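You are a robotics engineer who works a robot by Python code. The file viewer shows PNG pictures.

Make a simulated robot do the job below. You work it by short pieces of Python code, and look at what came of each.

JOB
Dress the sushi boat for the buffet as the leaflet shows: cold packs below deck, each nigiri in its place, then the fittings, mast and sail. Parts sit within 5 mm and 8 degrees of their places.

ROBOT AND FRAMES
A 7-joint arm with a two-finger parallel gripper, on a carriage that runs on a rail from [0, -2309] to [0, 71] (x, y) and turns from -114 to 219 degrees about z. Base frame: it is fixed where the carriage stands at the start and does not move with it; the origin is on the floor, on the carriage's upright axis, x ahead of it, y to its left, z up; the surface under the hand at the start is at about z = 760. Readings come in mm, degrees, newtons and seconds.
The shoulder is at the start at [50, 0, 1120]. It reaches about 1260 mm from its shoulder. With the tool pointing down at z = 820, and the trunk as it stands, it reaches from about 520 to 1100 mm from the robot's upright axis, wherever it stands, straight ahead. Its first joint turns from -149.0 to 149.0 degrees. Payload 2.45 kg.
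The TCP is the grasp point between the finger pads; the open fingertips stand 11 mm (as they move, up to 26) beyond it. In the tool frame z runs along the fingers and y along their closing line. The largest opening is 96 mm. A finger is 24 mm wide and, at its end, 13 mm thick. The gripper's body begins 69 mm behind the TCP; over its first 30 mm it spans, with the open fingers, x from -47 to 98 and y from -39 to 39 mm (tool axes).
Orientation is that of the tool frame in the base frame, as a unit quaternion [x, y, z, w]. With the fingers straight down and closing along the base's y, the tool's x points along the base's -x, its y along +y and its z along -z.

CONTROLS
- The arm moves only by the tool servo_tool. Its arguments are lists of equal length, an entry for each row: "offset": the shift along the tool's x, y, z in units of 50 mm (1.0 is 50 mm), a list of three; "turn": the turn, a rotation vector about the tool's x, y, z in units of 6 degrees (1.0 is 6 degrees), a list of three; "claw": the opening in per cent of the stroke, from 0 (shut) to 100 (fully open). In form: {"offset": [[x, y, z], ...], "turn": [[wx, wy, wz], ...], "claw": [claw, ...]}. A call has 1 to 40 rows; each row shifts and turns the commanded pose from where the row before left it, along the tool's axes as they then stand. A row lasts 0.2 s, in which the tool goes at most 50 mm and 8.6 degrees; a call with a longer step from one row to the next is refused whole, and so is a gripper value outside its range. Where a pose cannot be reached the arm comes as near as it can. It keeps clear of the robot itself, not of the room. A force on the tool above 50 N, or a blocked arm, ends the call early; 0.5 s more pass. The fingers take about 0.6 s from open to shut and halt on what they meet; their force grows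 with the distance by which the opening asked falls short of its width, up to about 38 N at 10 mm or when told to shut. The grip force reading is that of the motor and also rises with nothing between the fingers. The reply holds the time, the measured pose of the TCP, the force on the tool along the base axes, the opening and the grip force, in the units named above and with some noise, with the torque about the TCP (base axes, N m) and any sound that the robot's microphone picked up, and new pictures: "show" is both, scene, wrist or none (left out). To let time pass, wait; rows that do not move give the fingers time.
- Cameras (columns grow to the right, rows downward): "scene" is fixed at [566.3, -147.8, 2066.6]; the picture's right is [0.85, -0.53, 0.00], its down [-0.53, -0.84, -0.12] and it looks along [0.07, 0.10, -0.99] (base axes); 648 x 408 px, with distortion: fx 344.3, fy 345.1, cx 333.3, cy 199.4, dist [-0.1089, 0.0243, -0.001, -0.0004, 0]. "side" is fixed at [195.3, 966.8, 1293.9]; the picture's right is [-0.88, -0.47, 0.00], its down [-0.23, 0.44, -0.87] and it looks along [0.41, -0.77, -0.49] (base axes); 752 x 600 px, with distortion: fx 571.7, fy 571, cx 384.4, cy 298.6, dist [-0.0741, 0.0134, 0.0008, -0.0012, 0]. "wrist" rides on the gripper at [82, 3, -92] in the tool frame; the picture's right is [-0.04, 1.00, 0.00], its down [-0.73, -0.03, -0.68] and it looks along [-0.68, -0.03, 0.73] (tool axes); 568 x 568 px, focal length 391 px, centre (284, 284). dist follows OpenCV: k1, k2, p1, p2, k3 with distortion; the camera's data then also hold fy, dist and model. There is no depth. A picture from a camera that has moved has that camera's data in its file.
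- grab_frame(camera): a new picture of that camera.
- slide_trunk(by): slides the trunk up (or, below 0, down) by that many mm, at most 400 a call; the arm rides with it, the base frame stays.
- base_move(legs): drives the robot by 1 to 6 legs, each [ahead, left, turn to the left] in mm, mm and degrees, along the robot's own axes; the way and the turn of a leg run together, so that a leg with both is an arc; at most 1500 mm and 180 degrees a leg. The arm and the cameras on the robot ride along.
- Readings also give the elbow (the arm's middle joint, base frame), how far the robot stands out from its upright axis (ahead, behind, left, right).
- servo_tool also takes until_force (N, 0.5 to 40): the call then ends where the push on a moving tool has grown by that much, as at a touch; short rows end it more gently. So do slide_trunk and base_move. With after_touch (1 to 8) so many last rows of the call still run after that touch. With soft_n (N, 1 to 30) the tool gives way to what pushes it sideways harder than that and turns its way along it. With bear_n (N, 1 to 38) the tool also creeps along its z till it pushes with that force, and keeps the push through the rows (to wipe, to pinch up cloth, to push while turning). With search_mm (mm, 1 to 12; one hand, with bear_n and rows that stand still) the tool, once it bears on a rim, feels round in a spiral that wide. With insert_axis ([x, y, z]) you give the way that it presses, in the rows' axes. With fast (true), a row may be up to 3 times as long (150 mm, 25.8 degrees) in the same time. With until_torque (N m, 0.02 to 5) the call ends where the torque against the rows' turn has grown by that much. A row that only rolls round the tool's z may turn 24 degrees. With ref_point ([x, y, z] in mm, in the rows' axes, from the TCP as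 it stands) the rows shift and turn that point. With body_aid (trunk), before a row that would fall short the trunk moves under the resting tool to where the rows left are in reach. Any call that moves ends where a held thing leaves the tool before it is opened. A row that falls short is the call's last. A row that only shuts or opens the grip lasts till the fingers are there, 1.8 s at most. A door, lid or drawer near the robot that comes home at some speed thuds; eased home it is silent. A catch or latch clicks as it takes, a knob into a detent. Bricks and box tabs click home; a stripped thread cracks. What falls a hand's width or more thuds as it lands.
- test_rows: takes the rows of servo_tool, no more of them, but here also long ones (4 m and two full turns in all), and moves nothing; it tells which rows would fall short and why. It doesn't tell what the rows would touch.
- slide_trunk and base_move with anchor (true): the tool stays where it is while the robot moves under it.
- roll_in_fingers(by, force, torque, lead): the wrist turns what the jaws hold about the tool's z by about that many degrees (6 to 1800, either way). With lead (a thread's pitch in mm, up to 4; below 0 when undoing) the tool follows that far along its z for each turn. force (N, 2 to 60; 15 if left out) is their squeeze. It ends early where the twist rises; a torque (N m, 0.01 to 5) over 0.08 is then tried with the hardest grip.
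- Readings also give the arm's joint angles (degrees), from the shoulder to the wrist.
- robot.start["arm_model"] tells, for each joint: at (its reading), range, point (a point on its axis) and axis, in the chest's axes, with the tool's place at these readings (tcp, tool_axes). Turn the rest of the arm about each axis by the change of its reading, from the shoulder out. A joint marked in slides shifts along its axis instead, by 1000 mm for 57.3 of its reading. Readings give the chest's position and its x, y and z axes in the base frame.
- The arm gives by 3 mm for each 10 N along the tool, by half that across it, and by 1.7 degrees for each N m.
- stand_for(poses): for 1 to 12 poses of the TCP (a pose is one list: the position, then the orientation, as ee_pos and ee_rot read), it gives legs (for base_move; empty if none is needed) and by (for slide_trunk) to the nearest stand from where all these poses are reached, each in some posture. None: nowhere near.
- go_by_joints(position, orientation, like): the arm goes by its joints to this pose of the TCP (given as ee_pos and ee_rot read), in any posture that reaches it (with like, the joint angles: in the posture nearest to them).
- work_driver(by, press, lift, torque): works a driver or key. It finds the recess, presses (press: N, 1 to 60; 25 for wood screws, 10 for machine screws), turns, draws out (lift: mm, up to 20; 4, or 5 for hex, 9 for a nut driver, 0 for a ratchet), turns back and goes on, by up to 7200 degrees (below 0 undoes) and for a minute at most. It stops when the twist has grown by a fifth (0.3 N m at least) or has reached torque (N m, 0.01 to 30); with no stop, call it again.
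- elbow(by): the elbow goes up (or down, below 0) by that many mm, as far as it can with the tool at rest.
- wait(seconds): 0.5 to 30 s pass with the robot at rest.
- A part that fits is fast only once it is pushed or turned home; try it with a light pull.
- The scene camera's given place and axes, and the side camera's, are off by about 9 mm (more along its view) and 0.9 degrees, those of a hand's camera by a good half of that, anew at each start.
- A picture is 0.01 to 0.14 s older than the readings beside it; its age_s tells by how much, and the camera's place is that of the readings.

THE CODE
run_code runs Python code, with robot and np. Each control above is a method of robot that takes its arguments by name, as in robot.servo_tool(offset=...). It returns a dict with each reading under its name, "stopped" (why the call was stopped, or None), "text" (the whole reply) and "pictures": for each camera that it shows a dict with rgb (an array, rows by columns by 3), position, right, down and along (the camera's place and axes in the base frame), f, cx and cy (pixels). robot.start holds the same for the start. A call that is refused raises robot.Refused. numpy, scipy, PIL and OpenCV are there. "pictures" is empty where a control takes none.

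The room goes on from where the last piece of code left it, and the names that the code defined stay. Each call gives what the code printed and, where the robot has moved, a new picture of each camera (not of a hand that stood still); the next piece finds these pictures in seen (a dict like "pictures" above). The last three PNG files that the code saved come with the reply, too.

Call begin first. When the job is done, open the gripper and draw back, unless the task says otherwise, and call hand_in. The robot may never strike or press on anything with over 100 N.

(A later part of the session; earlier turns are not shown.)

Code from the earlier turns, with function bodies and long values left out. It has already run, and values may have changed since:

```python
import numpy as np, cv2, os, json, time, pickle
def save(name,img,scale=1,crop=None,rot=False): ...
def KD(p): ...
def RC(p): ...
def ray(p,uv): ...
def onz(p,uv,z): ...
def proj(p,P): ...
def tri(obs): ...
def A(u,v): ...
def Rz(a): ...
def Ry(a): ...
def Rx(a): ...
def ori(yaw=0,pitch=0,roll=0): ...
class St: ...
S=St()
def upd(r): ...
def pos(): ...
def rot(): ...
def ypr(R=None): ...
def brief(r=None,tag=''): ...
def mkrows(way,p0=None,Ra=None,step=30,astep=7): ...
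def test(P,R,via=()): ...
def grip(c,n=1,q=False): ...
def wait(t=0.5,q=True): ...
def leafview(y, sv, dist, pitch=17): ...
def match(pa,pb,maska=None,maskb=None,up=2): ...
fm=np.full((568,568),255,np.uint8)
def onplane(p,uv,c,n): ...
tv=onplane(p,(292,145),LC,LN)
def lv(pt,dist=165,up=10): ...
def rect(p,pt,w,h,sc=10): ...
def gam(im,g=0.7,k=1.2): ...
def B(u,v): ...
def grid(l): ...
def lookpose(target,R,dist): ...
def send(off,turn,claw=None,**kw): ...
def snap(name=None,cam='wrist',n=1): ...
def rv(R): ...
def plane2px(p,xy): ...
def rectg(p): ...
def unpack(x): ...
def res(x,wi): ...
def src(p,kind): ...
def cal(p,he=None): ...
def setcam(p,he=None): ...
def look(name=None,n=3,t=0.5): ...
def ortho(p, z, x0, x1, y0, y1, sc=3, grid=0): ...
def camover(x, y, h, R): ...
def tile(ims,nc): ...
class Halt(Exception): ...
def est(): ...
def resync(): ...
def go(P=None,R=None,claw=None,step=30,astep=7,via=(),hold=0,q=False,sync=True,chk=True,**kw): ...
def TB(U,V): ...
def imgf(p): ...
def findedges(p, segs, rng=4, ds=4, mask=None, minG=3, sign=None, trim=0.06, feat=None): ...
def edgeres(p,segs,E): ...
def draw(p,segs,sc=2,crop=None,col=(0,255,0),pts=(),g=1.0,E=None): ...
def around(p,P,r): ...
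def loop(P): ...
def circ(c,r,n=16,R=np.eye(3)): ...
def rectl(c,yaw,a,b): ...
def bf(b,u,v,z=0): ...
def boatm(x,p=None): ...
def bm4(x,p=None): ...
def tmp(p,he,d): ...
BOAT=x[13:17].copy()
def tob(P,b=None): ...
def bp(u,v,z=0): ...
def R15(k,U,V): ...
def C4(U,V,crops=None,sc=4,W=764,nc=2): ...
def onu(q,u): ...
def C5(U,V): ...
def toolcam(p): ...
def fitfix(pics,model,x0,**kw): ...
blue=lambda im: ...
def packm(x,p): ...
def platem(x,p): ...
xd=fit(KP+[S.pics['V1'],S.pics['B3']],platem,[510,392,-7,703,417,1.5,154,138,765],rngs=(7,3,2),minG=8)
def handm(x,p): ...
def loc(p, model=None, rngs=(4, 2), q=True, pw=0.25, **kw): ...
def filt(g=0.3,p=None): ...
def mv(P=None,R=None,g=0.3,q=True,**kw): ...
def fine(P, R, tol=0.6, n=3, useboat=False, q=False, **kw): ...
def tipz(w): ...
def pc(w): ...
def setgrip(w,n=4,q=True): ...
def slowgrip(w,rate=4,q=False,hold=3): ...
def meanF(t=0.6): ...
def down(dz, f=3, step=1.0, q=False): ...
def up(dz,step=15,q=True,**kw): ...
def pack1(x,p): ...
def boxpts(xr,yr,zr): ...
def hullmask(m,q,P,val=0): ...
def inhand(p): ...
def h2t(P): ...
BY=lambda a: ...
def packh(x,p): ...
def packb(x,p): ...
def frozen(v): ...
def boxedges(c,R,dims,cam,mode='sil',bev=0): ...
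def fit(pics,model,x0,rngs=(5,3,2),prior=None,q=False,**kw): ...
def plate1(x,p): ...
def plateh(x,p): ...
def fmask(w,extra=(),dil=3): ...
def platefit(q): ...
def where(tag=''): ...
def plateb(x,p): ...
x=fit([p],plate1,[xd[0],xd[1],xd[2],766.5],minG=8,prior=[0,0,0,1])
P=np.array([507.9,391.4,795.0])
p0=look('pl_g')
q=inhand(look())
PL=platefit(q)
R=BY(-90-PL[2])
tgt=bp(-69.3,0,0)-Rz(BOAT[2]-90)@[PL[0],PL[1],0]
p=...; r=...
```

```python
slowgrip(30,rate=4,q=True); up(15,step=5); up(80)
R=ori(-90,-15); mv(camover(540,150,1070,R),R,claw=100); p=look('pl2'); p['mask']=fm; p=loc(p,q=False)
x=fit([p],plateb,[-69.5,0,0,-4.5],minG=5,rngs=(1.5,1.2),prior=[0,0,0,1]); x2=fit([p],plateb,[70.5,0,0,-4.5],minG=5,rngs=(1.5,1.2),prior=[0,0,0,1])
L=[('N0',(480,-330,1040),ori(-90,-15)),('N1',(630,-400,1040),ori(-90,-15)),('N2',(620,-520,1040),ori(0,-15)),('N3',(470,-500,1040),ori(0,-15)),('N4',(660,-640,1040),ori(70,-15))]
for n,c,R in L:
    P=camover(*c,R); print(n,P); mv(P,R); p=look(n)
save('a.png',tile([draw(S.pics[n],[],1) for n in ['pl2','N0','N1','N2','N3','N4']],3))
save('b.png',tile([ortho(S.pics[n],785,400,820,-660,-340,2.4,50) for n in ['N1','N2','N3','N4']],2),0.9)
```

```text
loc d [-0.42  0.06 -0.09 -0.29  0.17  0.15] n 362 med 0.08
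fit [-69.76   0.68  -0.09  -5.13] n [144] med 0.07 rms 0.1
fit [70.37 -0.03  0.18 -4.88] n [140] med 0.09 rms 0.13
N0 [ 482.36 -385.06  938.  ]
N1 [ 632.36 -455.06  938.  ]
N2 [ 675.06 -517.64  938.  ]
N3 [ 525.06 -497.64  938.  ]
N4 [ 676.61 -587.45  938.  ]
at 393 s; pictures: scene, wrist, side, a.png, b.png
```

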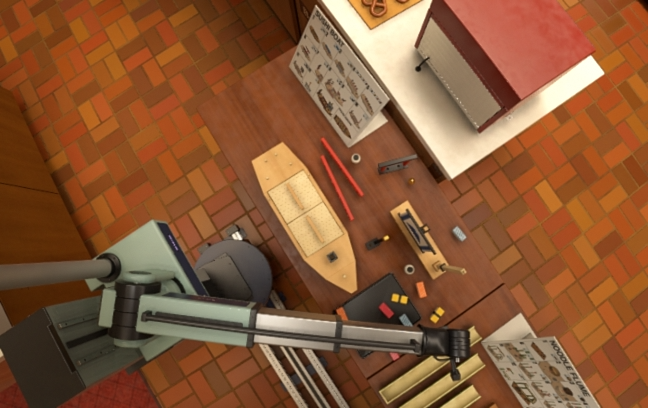

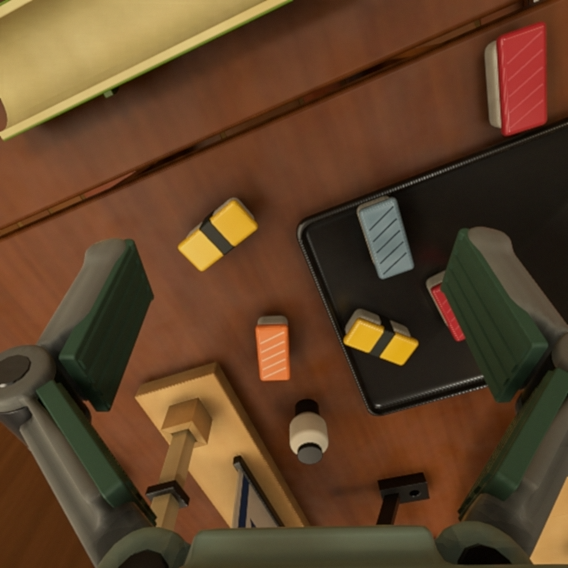

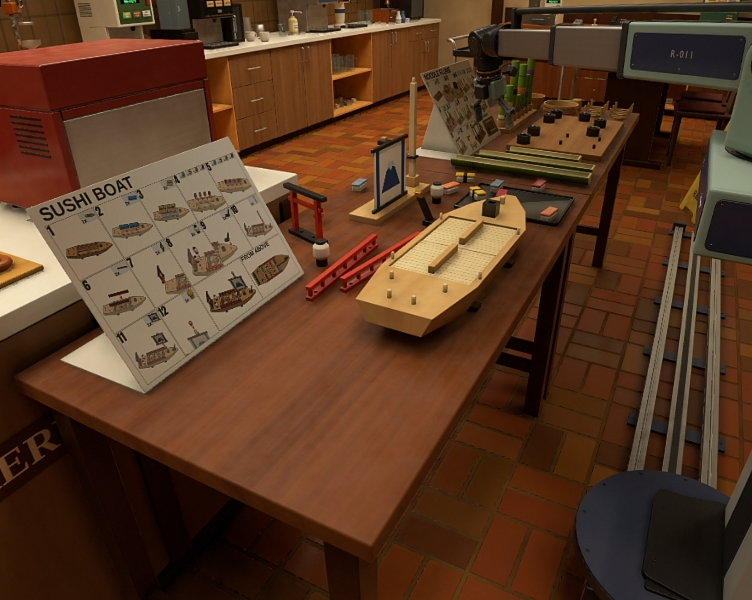

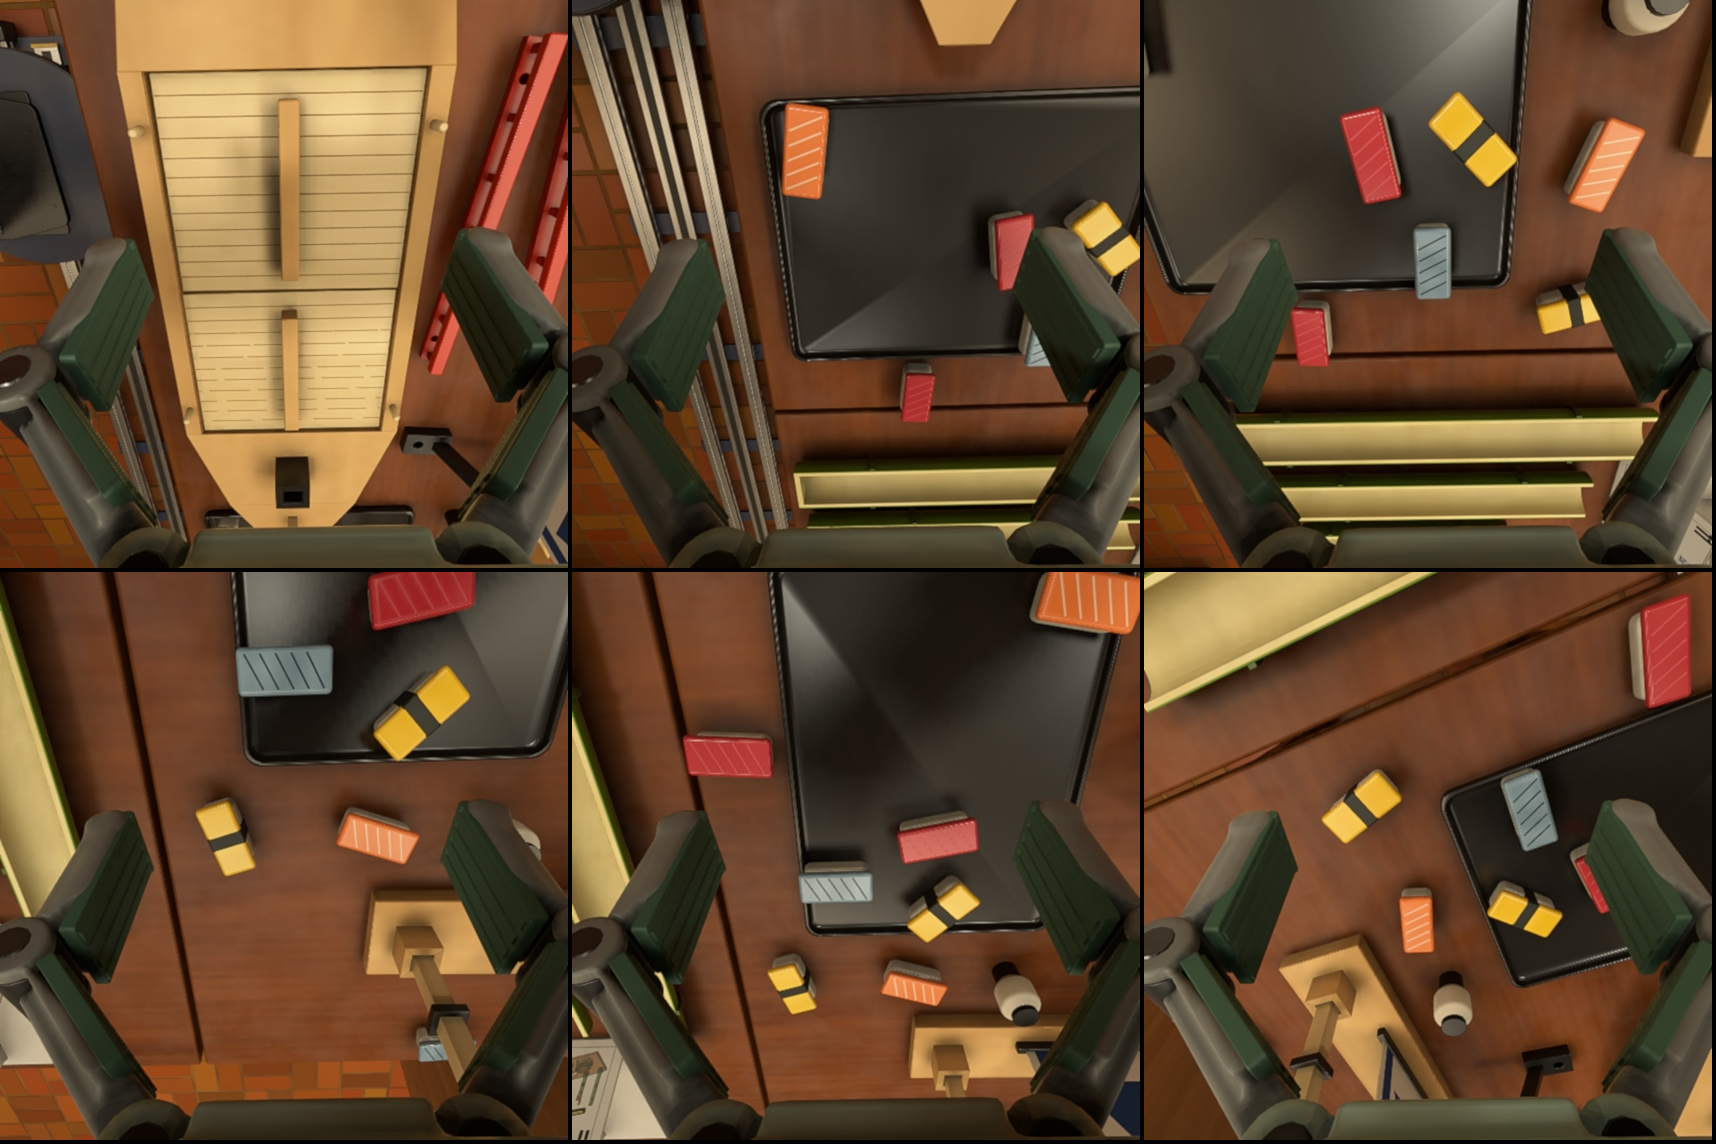

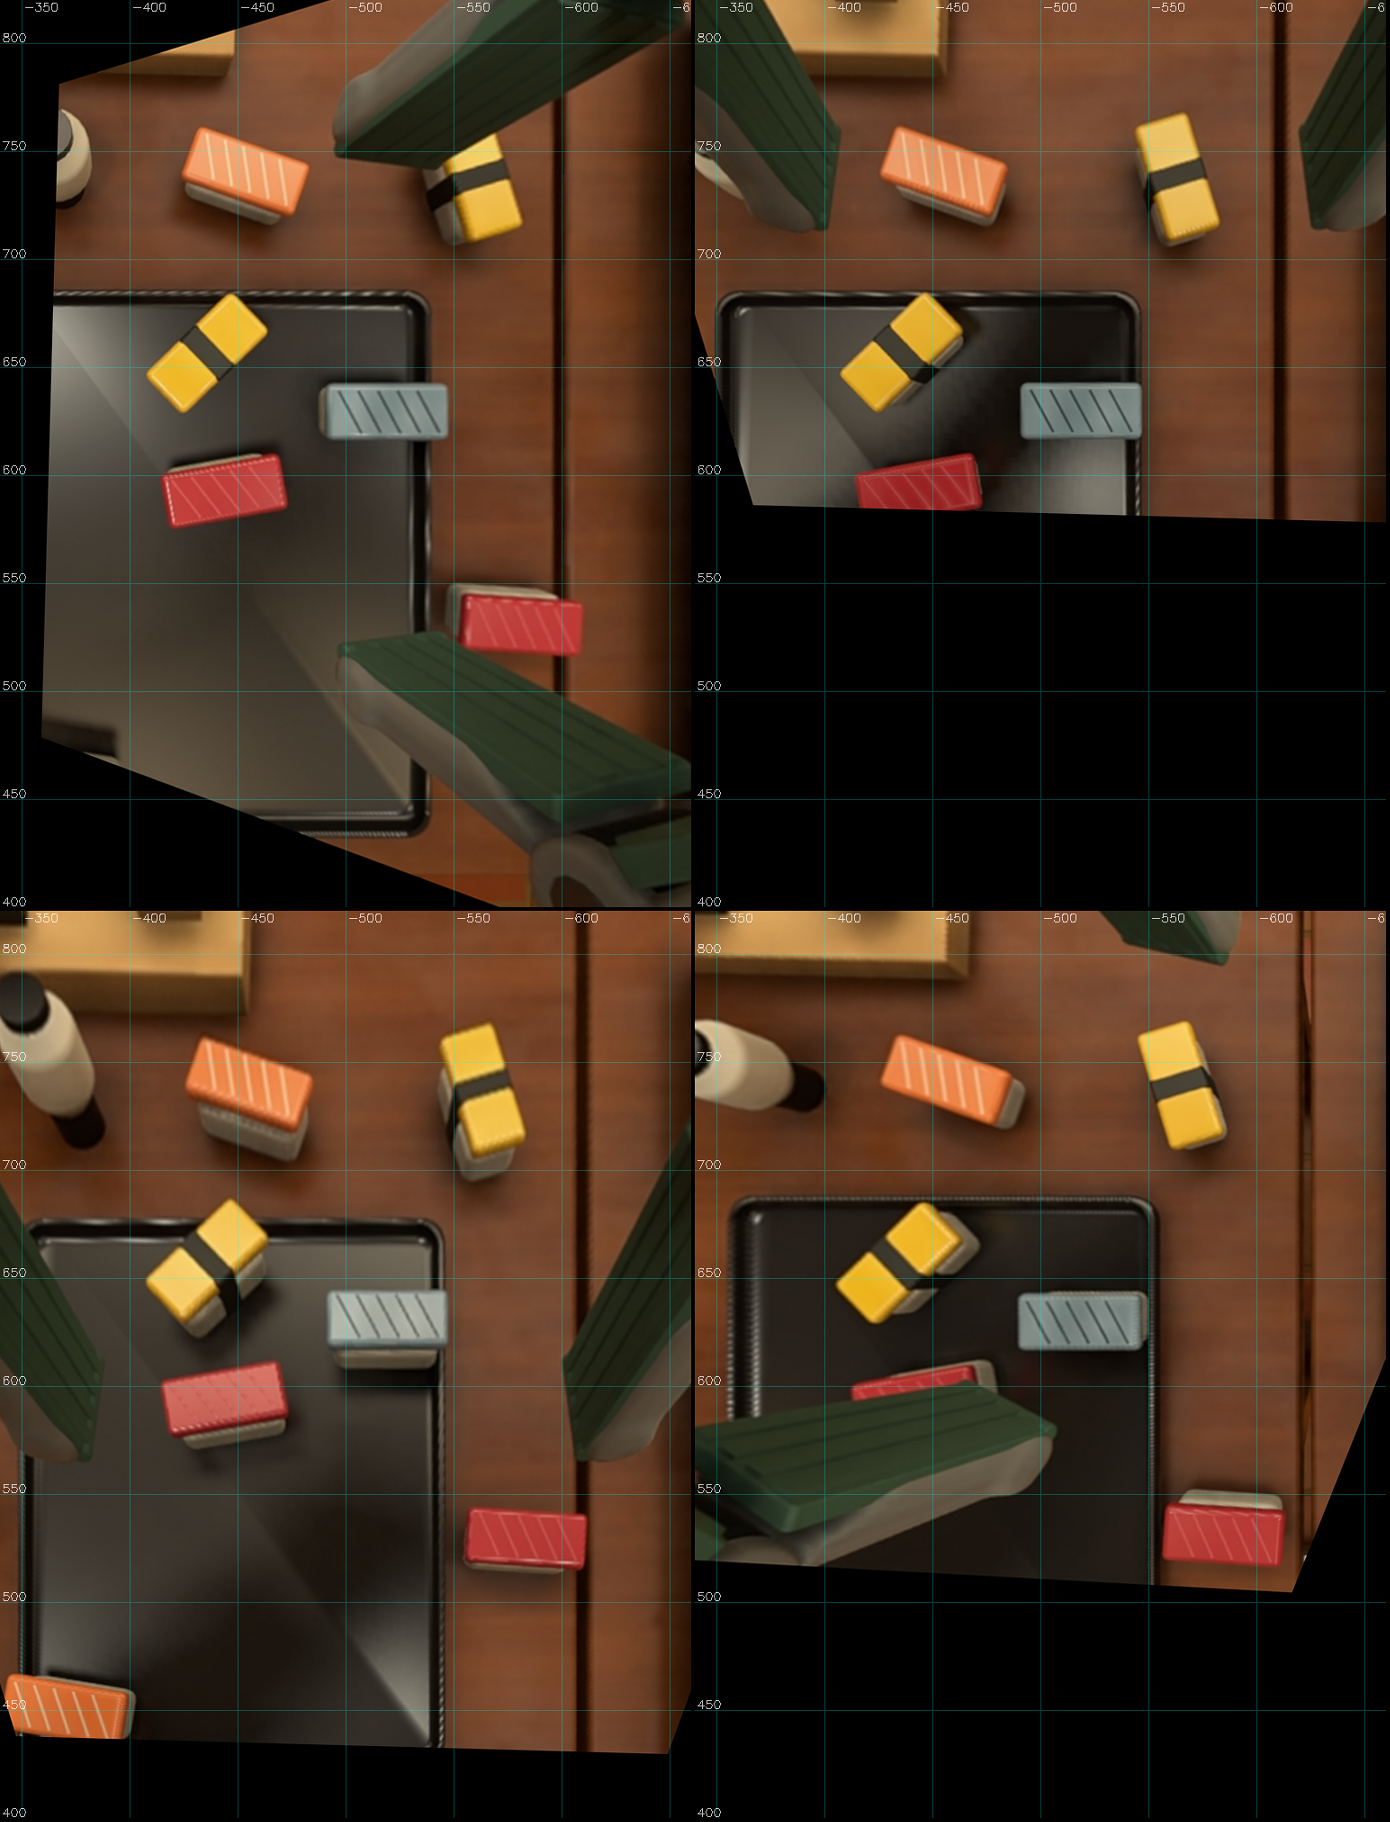

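```python
NP=[S.pics[n] for n in ['N0','N1','N2','N3','N4']]
for p in NP: p['mask']=fm
NG={'tunaT':(593,-444,-81,786),'tamT':(657,-436,-43,786),'blueT':(630,-519,90,786),'salT':(452,-372,83,786),'sal':(740,-454,71,784),'tam':(738,-563,-16+0,784),'tuna':(530,-583,87,784)}
NG['tam']=(738,-563,15,784); NG['tamT']=(657,-436,-46,786)
def nigm(x,p): return boxedges(np.array([x[0],x[1],x[3]-3]),Rz(x[2]),[x[4],x[5],6],p['position'],bev=1.5)
NF={}
ims=[]
for n,g in NG.items():
    x=fit(NP,nigm,list(g)+[56,26],rngs=(4,2.5,2),minG=5,ds=2,prior=[0,0,0,.2,.2,.2]); NF[n]=x
    p=min(NP,key=lambda p:np.linalg.norm(proj(p,np.r_[x[:2],x[3]])-[284,120])); ims.append(draw(p,nigm(x,p),4,around(p,np.r_[x[:2],x[3]],58)))
save('a.png',tile(ims,4),0.9)
# leaflet top view
p=S.pics['L2']; TV=rect(p,tv,110,60,14)
tvp=dict(rgb=cv2.resize(TV,None,fx=1/3,fy=1/3,interpolation=cv2.INTER_AREA))
o=[(-270,68),(-140,92),(140,92),(240,62),(330,12),(330,-12),(240,-62),(140,-92),(-140,-92),(-270,-68)]
px=[(36,281),(358,215),(1044,207),(1289,279),(1508,398),(1509,457),(1293,581),(1050,658),(362,669),(40,616)]
Hh,_=cv2.findHomography(np.array(px,float),np.array(o,float))
f=lambda q:cv2.perspectiveTransform(np.array(q,float).reshape(-1,1,2),Hh).reshape(-1,2)
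print(f(px)-o)
Sx=np.array([[4,0,4*170],[0,-4,4*100],[0,0,1.]])
W=cv2.warpPerspective(gam(TV),Sx@Hh,(1360,800),flags=cv2.INTER_CUBIC)
for u in(-105,-35,35,105):
    for v in(42,-42): cv2.rectangle(W,(4*(170+u-13),4*(100-v-28)),(4*(170+u+13),4*(100-v+28)),(0,255,0),1)
save('b.png',W)
```

```text
fit [ 593.46 -444.45  -80.08  787.23   53.58   25.52] n [38, 76, 39, 75, 30] med 0.81 rms 0.91
fit [ 656.97 -435.96  -45.85  789.09   54.84   24.46] n [22, 74, 72, 55, 51] med 0.67 rms 0.85
fit [ 629.89 -518.86   90.2   788.61   54.45   25.35] n [17, 76, 69, 71, 76] med 0.47 rms 0.79
fit [ 452.16 -371.46   82.3   783.01   56.4    21.69] n [33, 0, 0, 39, 0] med 0.49 rms 0.85
fit [ 742.76 -454.27   70.88  784.51   54.09   23.77] n [0, 67, 74, 57, 69] med 0.53 rms 0.71
fit [ 739.07 -564.14   16.98  785.81   54.27   23.67] n [0, 46, 65, 63, 63] med 0.4 rms 0.8
fit [ 529.5  -584.18   86.22  784.11   55.31   24.57] n [74, 55, 0, 65, 73] med 0.48 rms 0.63
[[-0.07 -0.62]
 [ 0.23  0.54]
 [-0.21  0.46]
 [ 0.11 -0.23]
 [-0.14 -0.18]
 [-0.03 -0.38]
 [ 0.23  0.14]
 [ 0.03  0.23]
 [-0.22  0.26]
 [ 0.07 -0.21]]
at 393 s; pictures: a.png, b.png
```

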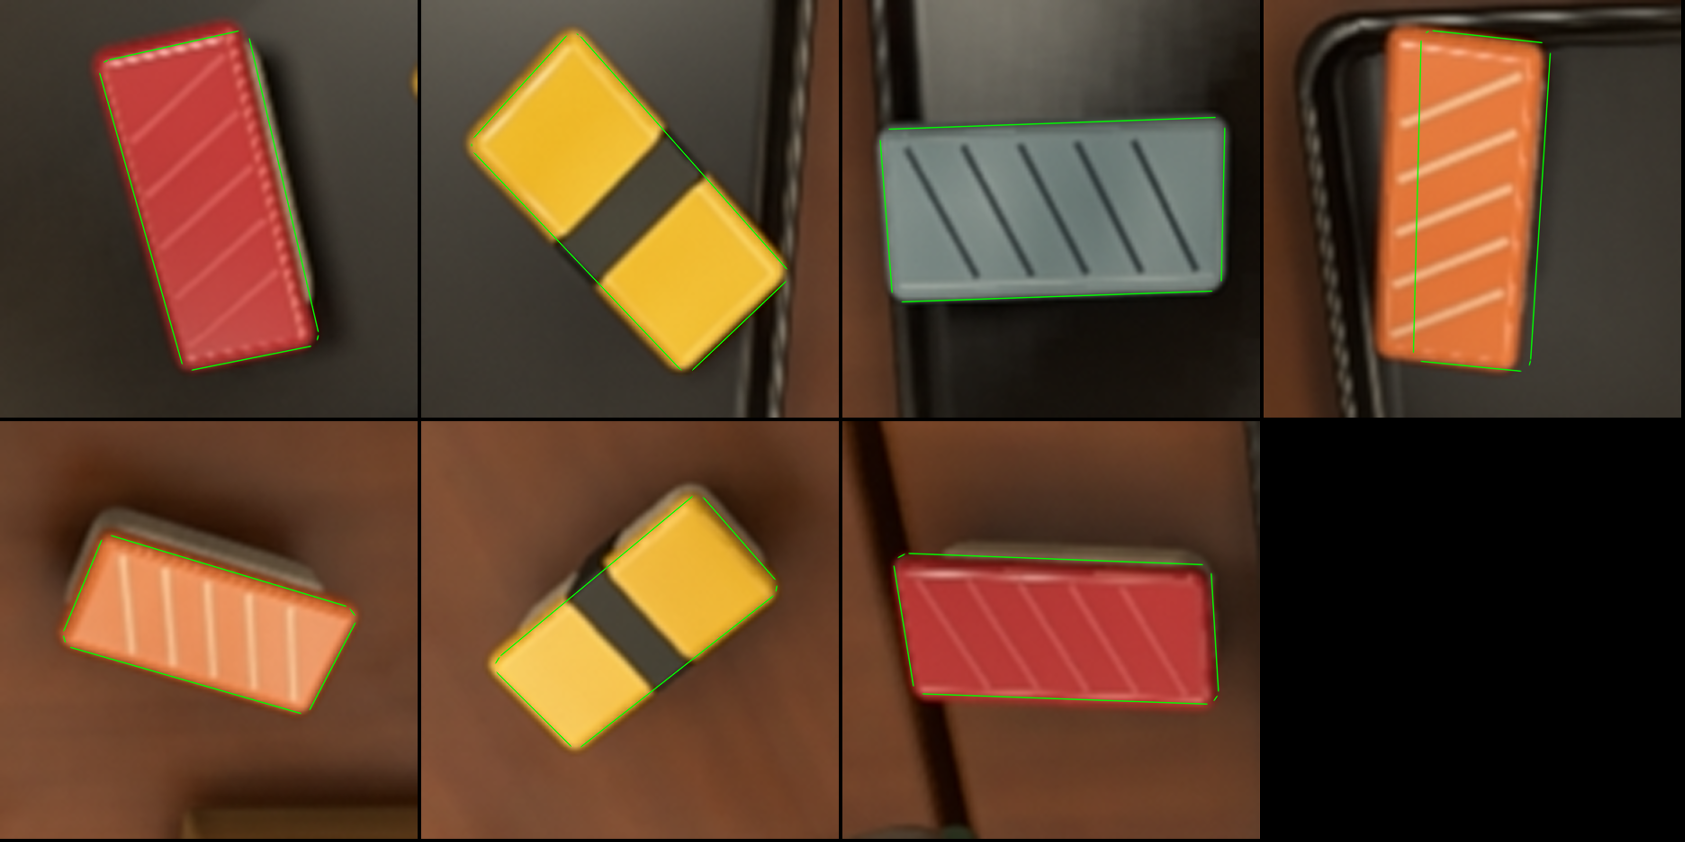

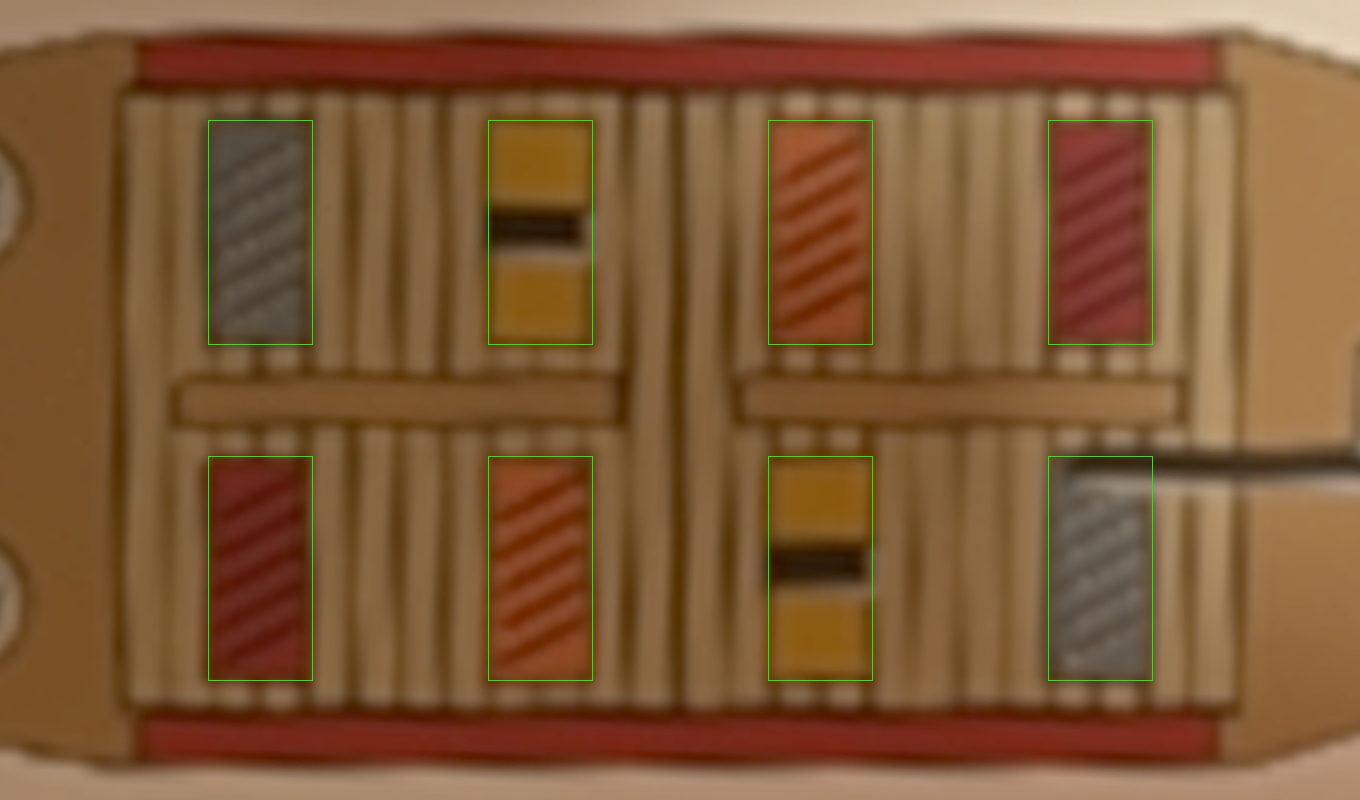

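```python
FE={'tuna':lambda im:im[...,0]-1.6*im[...,1]+0.4*im[...,2],'sal':lambda im:im[...,0]-0.7*im[...,2],'tam':lambda im:(im[...,0]+im[...,1])/2-im[...,2],'blue':lambda im:im[...,2]-0.75*im[...,0]}
def fe(n): return FE[n.rstrip('T')]
def nigfit(pics,n,g,rngs=(6,3,2),pz=0.3,**kw):
    def m(x,p):
        c=np.array([x[0],x[1],x[3]-3]); return [(a,b,c-(a+b)/2) for a,b in boxedges(c,Rz(x[2]),[x[4],x[5],6],p['position'],bev=1.5)]
    return fit(pics,m,list(g[:4])+[56,26],rngs=rngs,minG=4,ds=2,prior=[0,0,0,pz,1,1],feat=fe(n),**kw)
for n in NG:
    g=NF[n].copy(); g[3]=788 if n.endswith('T') else 785
    if n=='salT': g[:2]=[449,-371]
    print(n,end=' '); NF[n]=nigfit(NP,n,g)
mv([640,-450,1000],ori(0,10),via=[([640,-560,980],ori(40,0))]); p=look('M0')
mv([660,-270,1010],ori(-10,10)); p=look('M1')
mv([800,-170,1040],ori(-60,0)); p=look('M2')
mv([960,-270,1020],ori(-90,0)); p=look('M3')
save('a.png',tile([draw(S.pics[n],[],1.4) for n in ['M0','M1','M2','M3']],2))
```

```text
tunaT fit [ 592.95 -443.85  -79.93  789.09   55.13   25.64] n [43, 78, 45, 78, 31] med 0.45 rms 0.61
tamT fit [ 656.9  -435.91  -45.73  788.93   55.12   24.89] n [31, 68, 67, 69, 68] med 0.5 rms 0.61
blueT fit [ 629.87 -518.93   90.23  788.95   54.88   25.34] n [18, 76, 72, 70, 76] med 0.37 rms 0.63
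salT fit [ 449.22 -369.96   80.43  789.07   55.2    26.15] n [78, 0, 0, 36, 0] med 0.27 rms 0.54
sal fit [ 742.35 -454.48   70.68  784.93   54.69   24.4 ] n [0, 74, 74, 74, 74] med 0.3 rms 0.64
tam fit [ 739.79 -564.05   16.93  784.61   54.94   25.01] n [0, 37, 65, 66, 65] med 0.33 rms 0.51
tuna fit [ 529.61 -584.32   86.21  784.73   55.23   24.67] n [76, 66, 0, 76, 76] med 0.31 rms 0.64
at 406 s; pictures: scene, wrist, side, a.png
```

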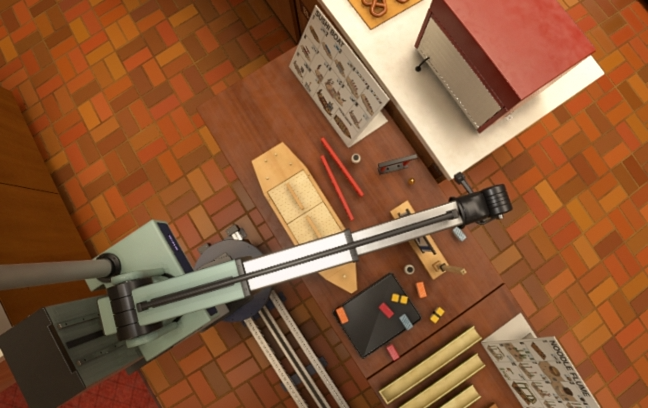

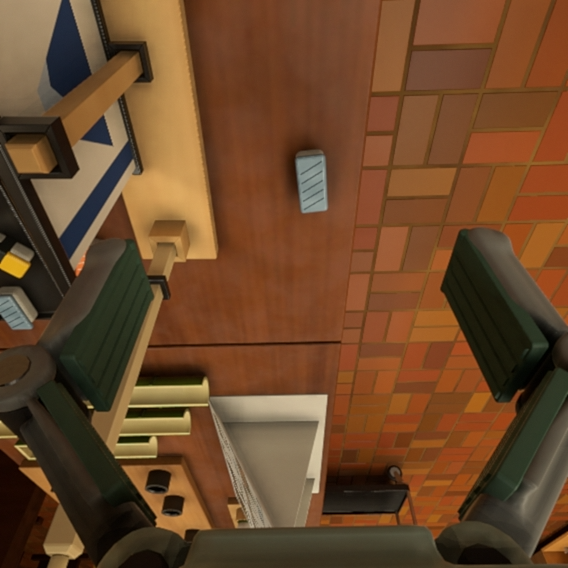

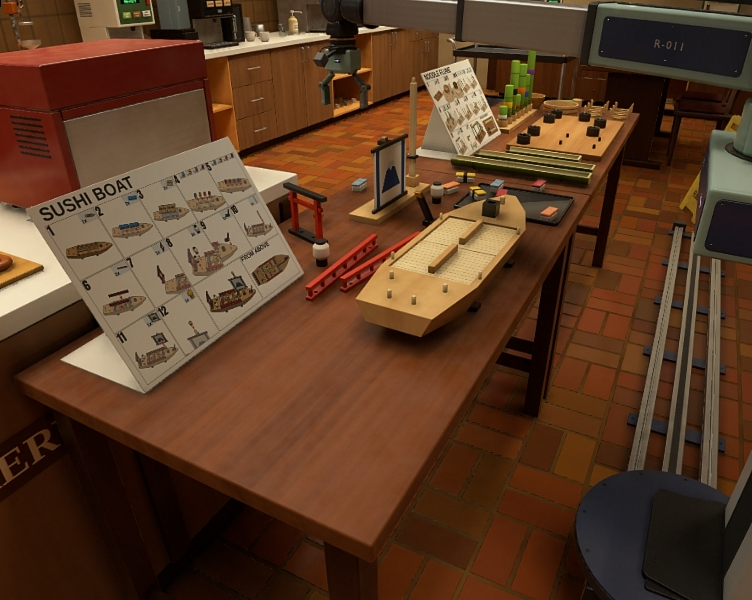

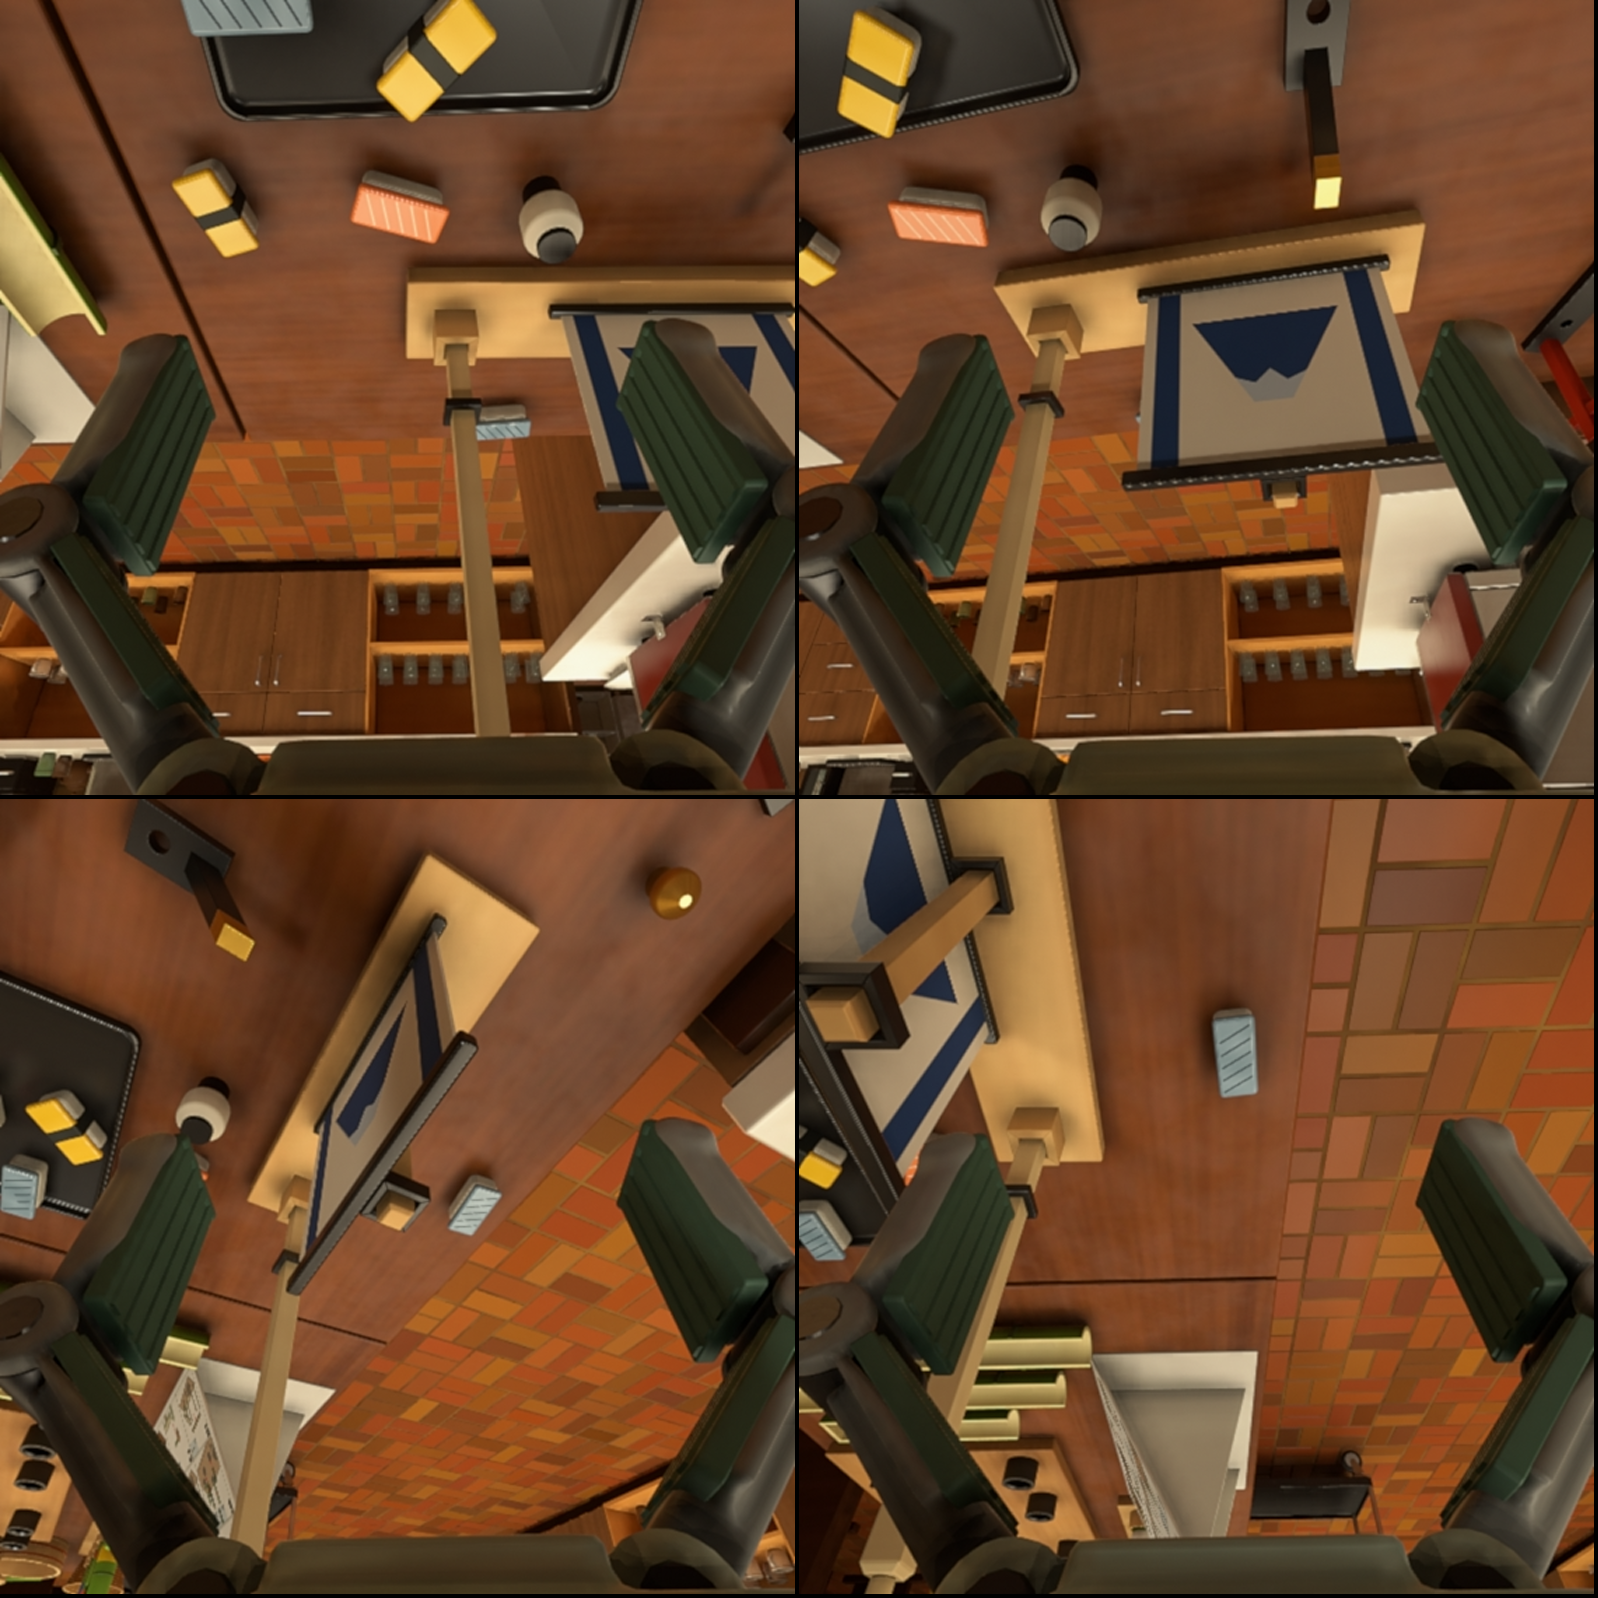

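```python
def T14(U,V,keys=['M0','M1','M2','M3'],W=799,sc=1.4): return S.pics[keys[int(U//W)+2*int(V//W)]],((U%W+.5)/sc-.5,(V%W+.5)/sc-.5)
for n,l in {'post top':[(1286,500),(392,1213),(826,1022)],'collar':[(462,408),(1041,404),(1018,1202),(285,1260)],'blue':[(1237,1058),(476,1210)],'yard -y end':[(598,502),(1124,482),(296,1286)],'boom -y':[(551,312),(1140,296),(993,1040)],'boom +y':[(1389,262),(440,920)],
 'mast mid':[(490,735)],'prow tip':[(1327,192),(235,941)],'lantern top':[(556,246),(1067,232)],'prow hole':[(1318,10),(158,841)]}.items():
    if len(l)>1: P,e=tri([T14(*q) for q in l]); print(n,P,np.abs(e).max())
for k in ['M2','M3']: S.pics[k]['mask']=fm
P,e=tri([T14(*q) for q in [(1237,1058),(476,1210)]])
NF['blue']=nigfit([S.pics['M2'],S.pics['M3']],'blue',[P[0],P[1],88,785])
def armclear(P,X,yc=0,zs=1200):
    a=np.array([50,yc,zs]); b=np.array(P)+[0,0,216]; d=b-a; t=((np.array(X[:2])-a[:2])@d[:2])/(d[:2]@d[:2]); c=a+min(t,1)*d
    return np.linalg.norm(c[:2]-X[:2]),c[2]
print(armclear([*NF['blue'][:2],790],np.array([835,-417])),armclear([*NF['blue'][:2],790],np.array([835,-300])))
save('a.png',seen['side']['rgb'],3,(290,0,752,130)); save('b.png',seen['scene']['rgb'],4,(330,150,530,300))
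```

```text
post top [ 842.58 -261.36  943.66] 1.4423432970947943
collar [ 839.38 -417.05  856.89] 4.681910930538692
blue [ 981.44 -365.57  780.14] 0.5636663914236522
yard -y end [ 826.34 -347.44  932.2 ] 1.008799881162247
boom -y [ 826.81 -347.42  782.62] 0.7453909409124435
boom +y [ 829.39 -175.02  784.77] 0.5804781695508865
prow tip [ 733.33 -221.8   834.82] 0.869040666308436
lantern top [ 744.84 -365.42  812.84] 0.7075715281160058
prow hole [ 675.92 -216.02  773.22] 1.0900155801226425
fit [ 980.39 -365.83   95.49  784.2    53.98   25.57] n [76, 76] med 0.31 rms 0.58
(np.float64(100.82496402198142), np.float64(1028.6223067038009)) (np.float64(8.060298031522136), np.float64(1036.9304231612907))
at 406 s; pictures: a.png, b.png
```

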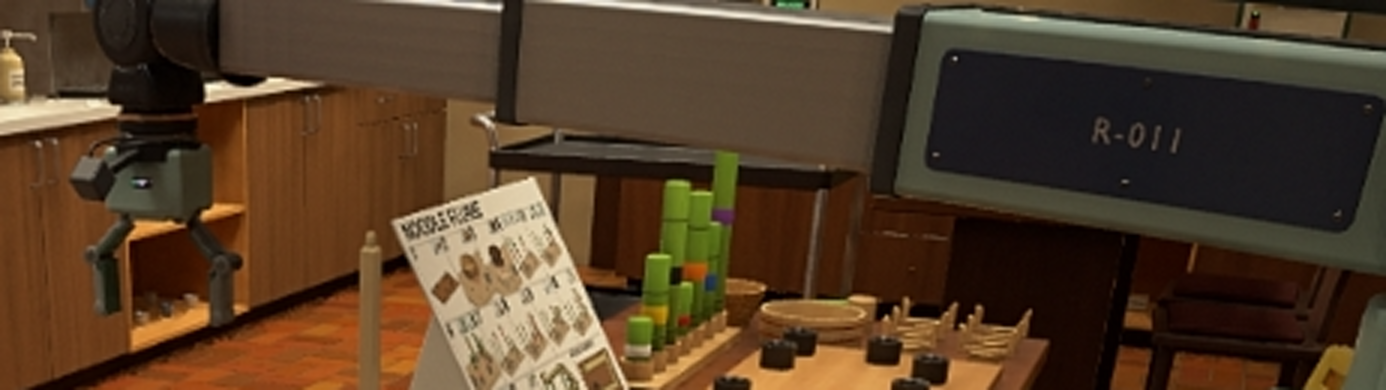

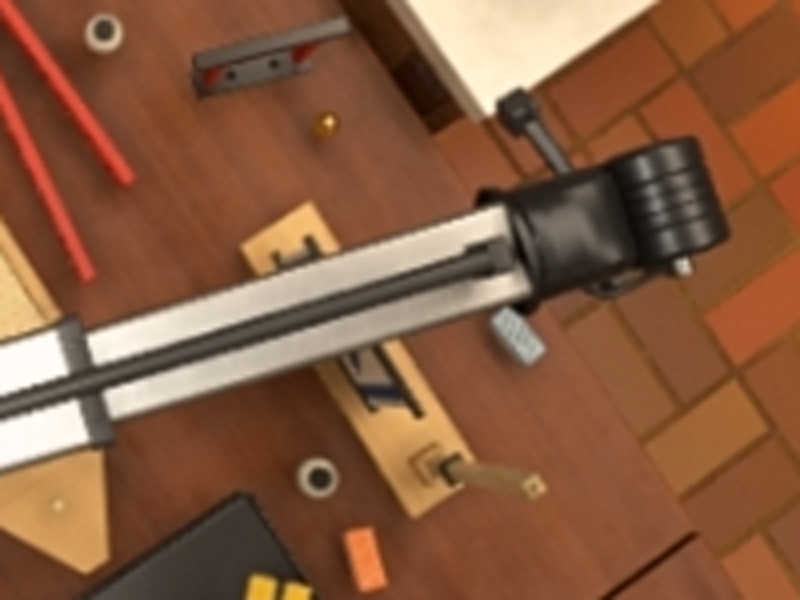

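```python
def hovern(n,yaw,ztop,w=42,via=()):
    g=NF[n]; R=ori(yaw,0); P=np.array([g[0],g[1],ztop+55.])
    mv(P+[0,0,25],R,claw=pc(w),via=via,step=25); p=fine(P,R,n=1,tol=1.0,step=12); p['mask']=fmask(w)
    x=nigfit([p],n,[g[0],g[1],g[2],ztop],pz=2); 
    save('a.png',draw(p,nigm(x,p),4,around(p,np.r_[x[:2],x[3]],110)))
    return x
x=hovern('blue',NF['blue'][2]-180,784.7,via=[([980,-340,1000],ori(-85,0))])
```

```text
fine err [ 0.64  0.82 -0.19] [-0.08  0.51 -0.1 ] tries 1
fit [ 980.67 -364.34   95.38  784.64   53.99   25.33] n [76] med 0.1 rms 0.16
at 411 s; pictures: scene, wrist, side, a.png
```

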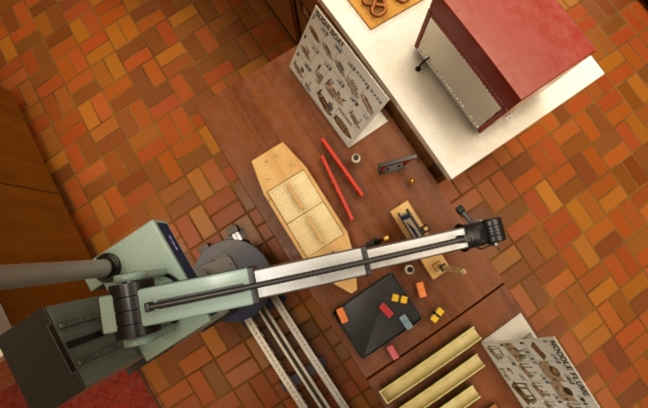

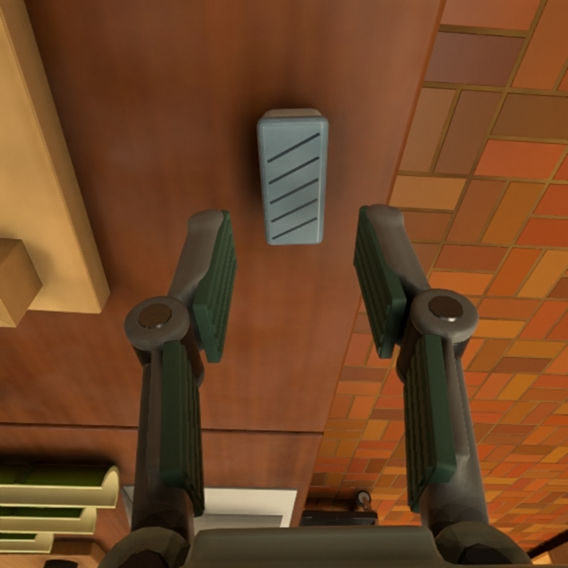

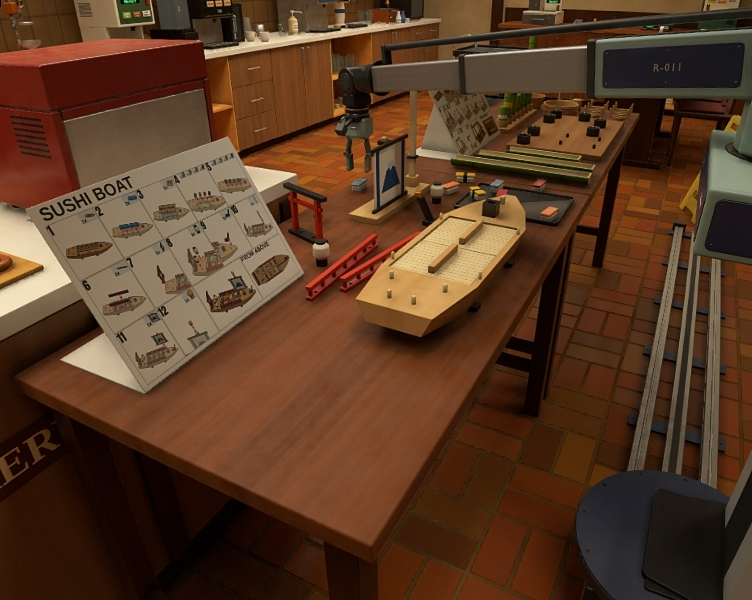

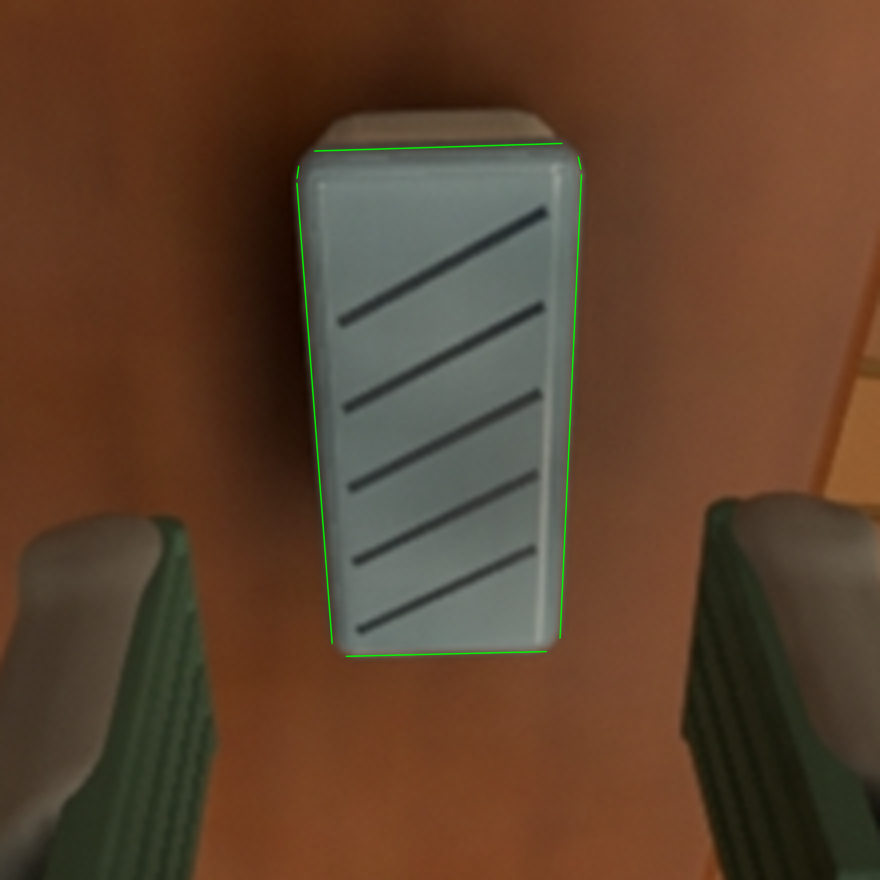

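```python
R=ori(x[2]-180,0); P=np.array([x[0],x[1]-0.5,784.7+6])
mv(P+[0,0,12],R,step=12); mv(P,R,step=4,q=False)
slowgrip(30,rate=6,hold=1,q=True); slowgrip(22.5,rate=3.7)
p0=look('n_g'); print(p0['T'])
```

```text
t 413.9 pos [980.2, -364.5, 791.5] ypr [-84.57   0.32  -0.02] F [0.1, -0.4, 0.3] M [-0.01, 0.01, 0.02] w 41.5 gf 0.1 stop None
    > joints allow a turn about the tool's z of: [110.0, -230.0]
 t 417.1 pos [980.1, -365.8, 791.1] ypr [-84.65  -0.     0.  ] F [0.8, -0.8, 1.7] M [0.0, 0.0, 0.01] w 25.6 gf 10.0 stop None
    > mean force: [-0.15, 0.02, 0.94]
    > joints allow a turn about the tool's z of: [110.0, -230.0]
[ 980.   -365.35  791.13]
at 418 s; pictures: scene, wrist, side
```

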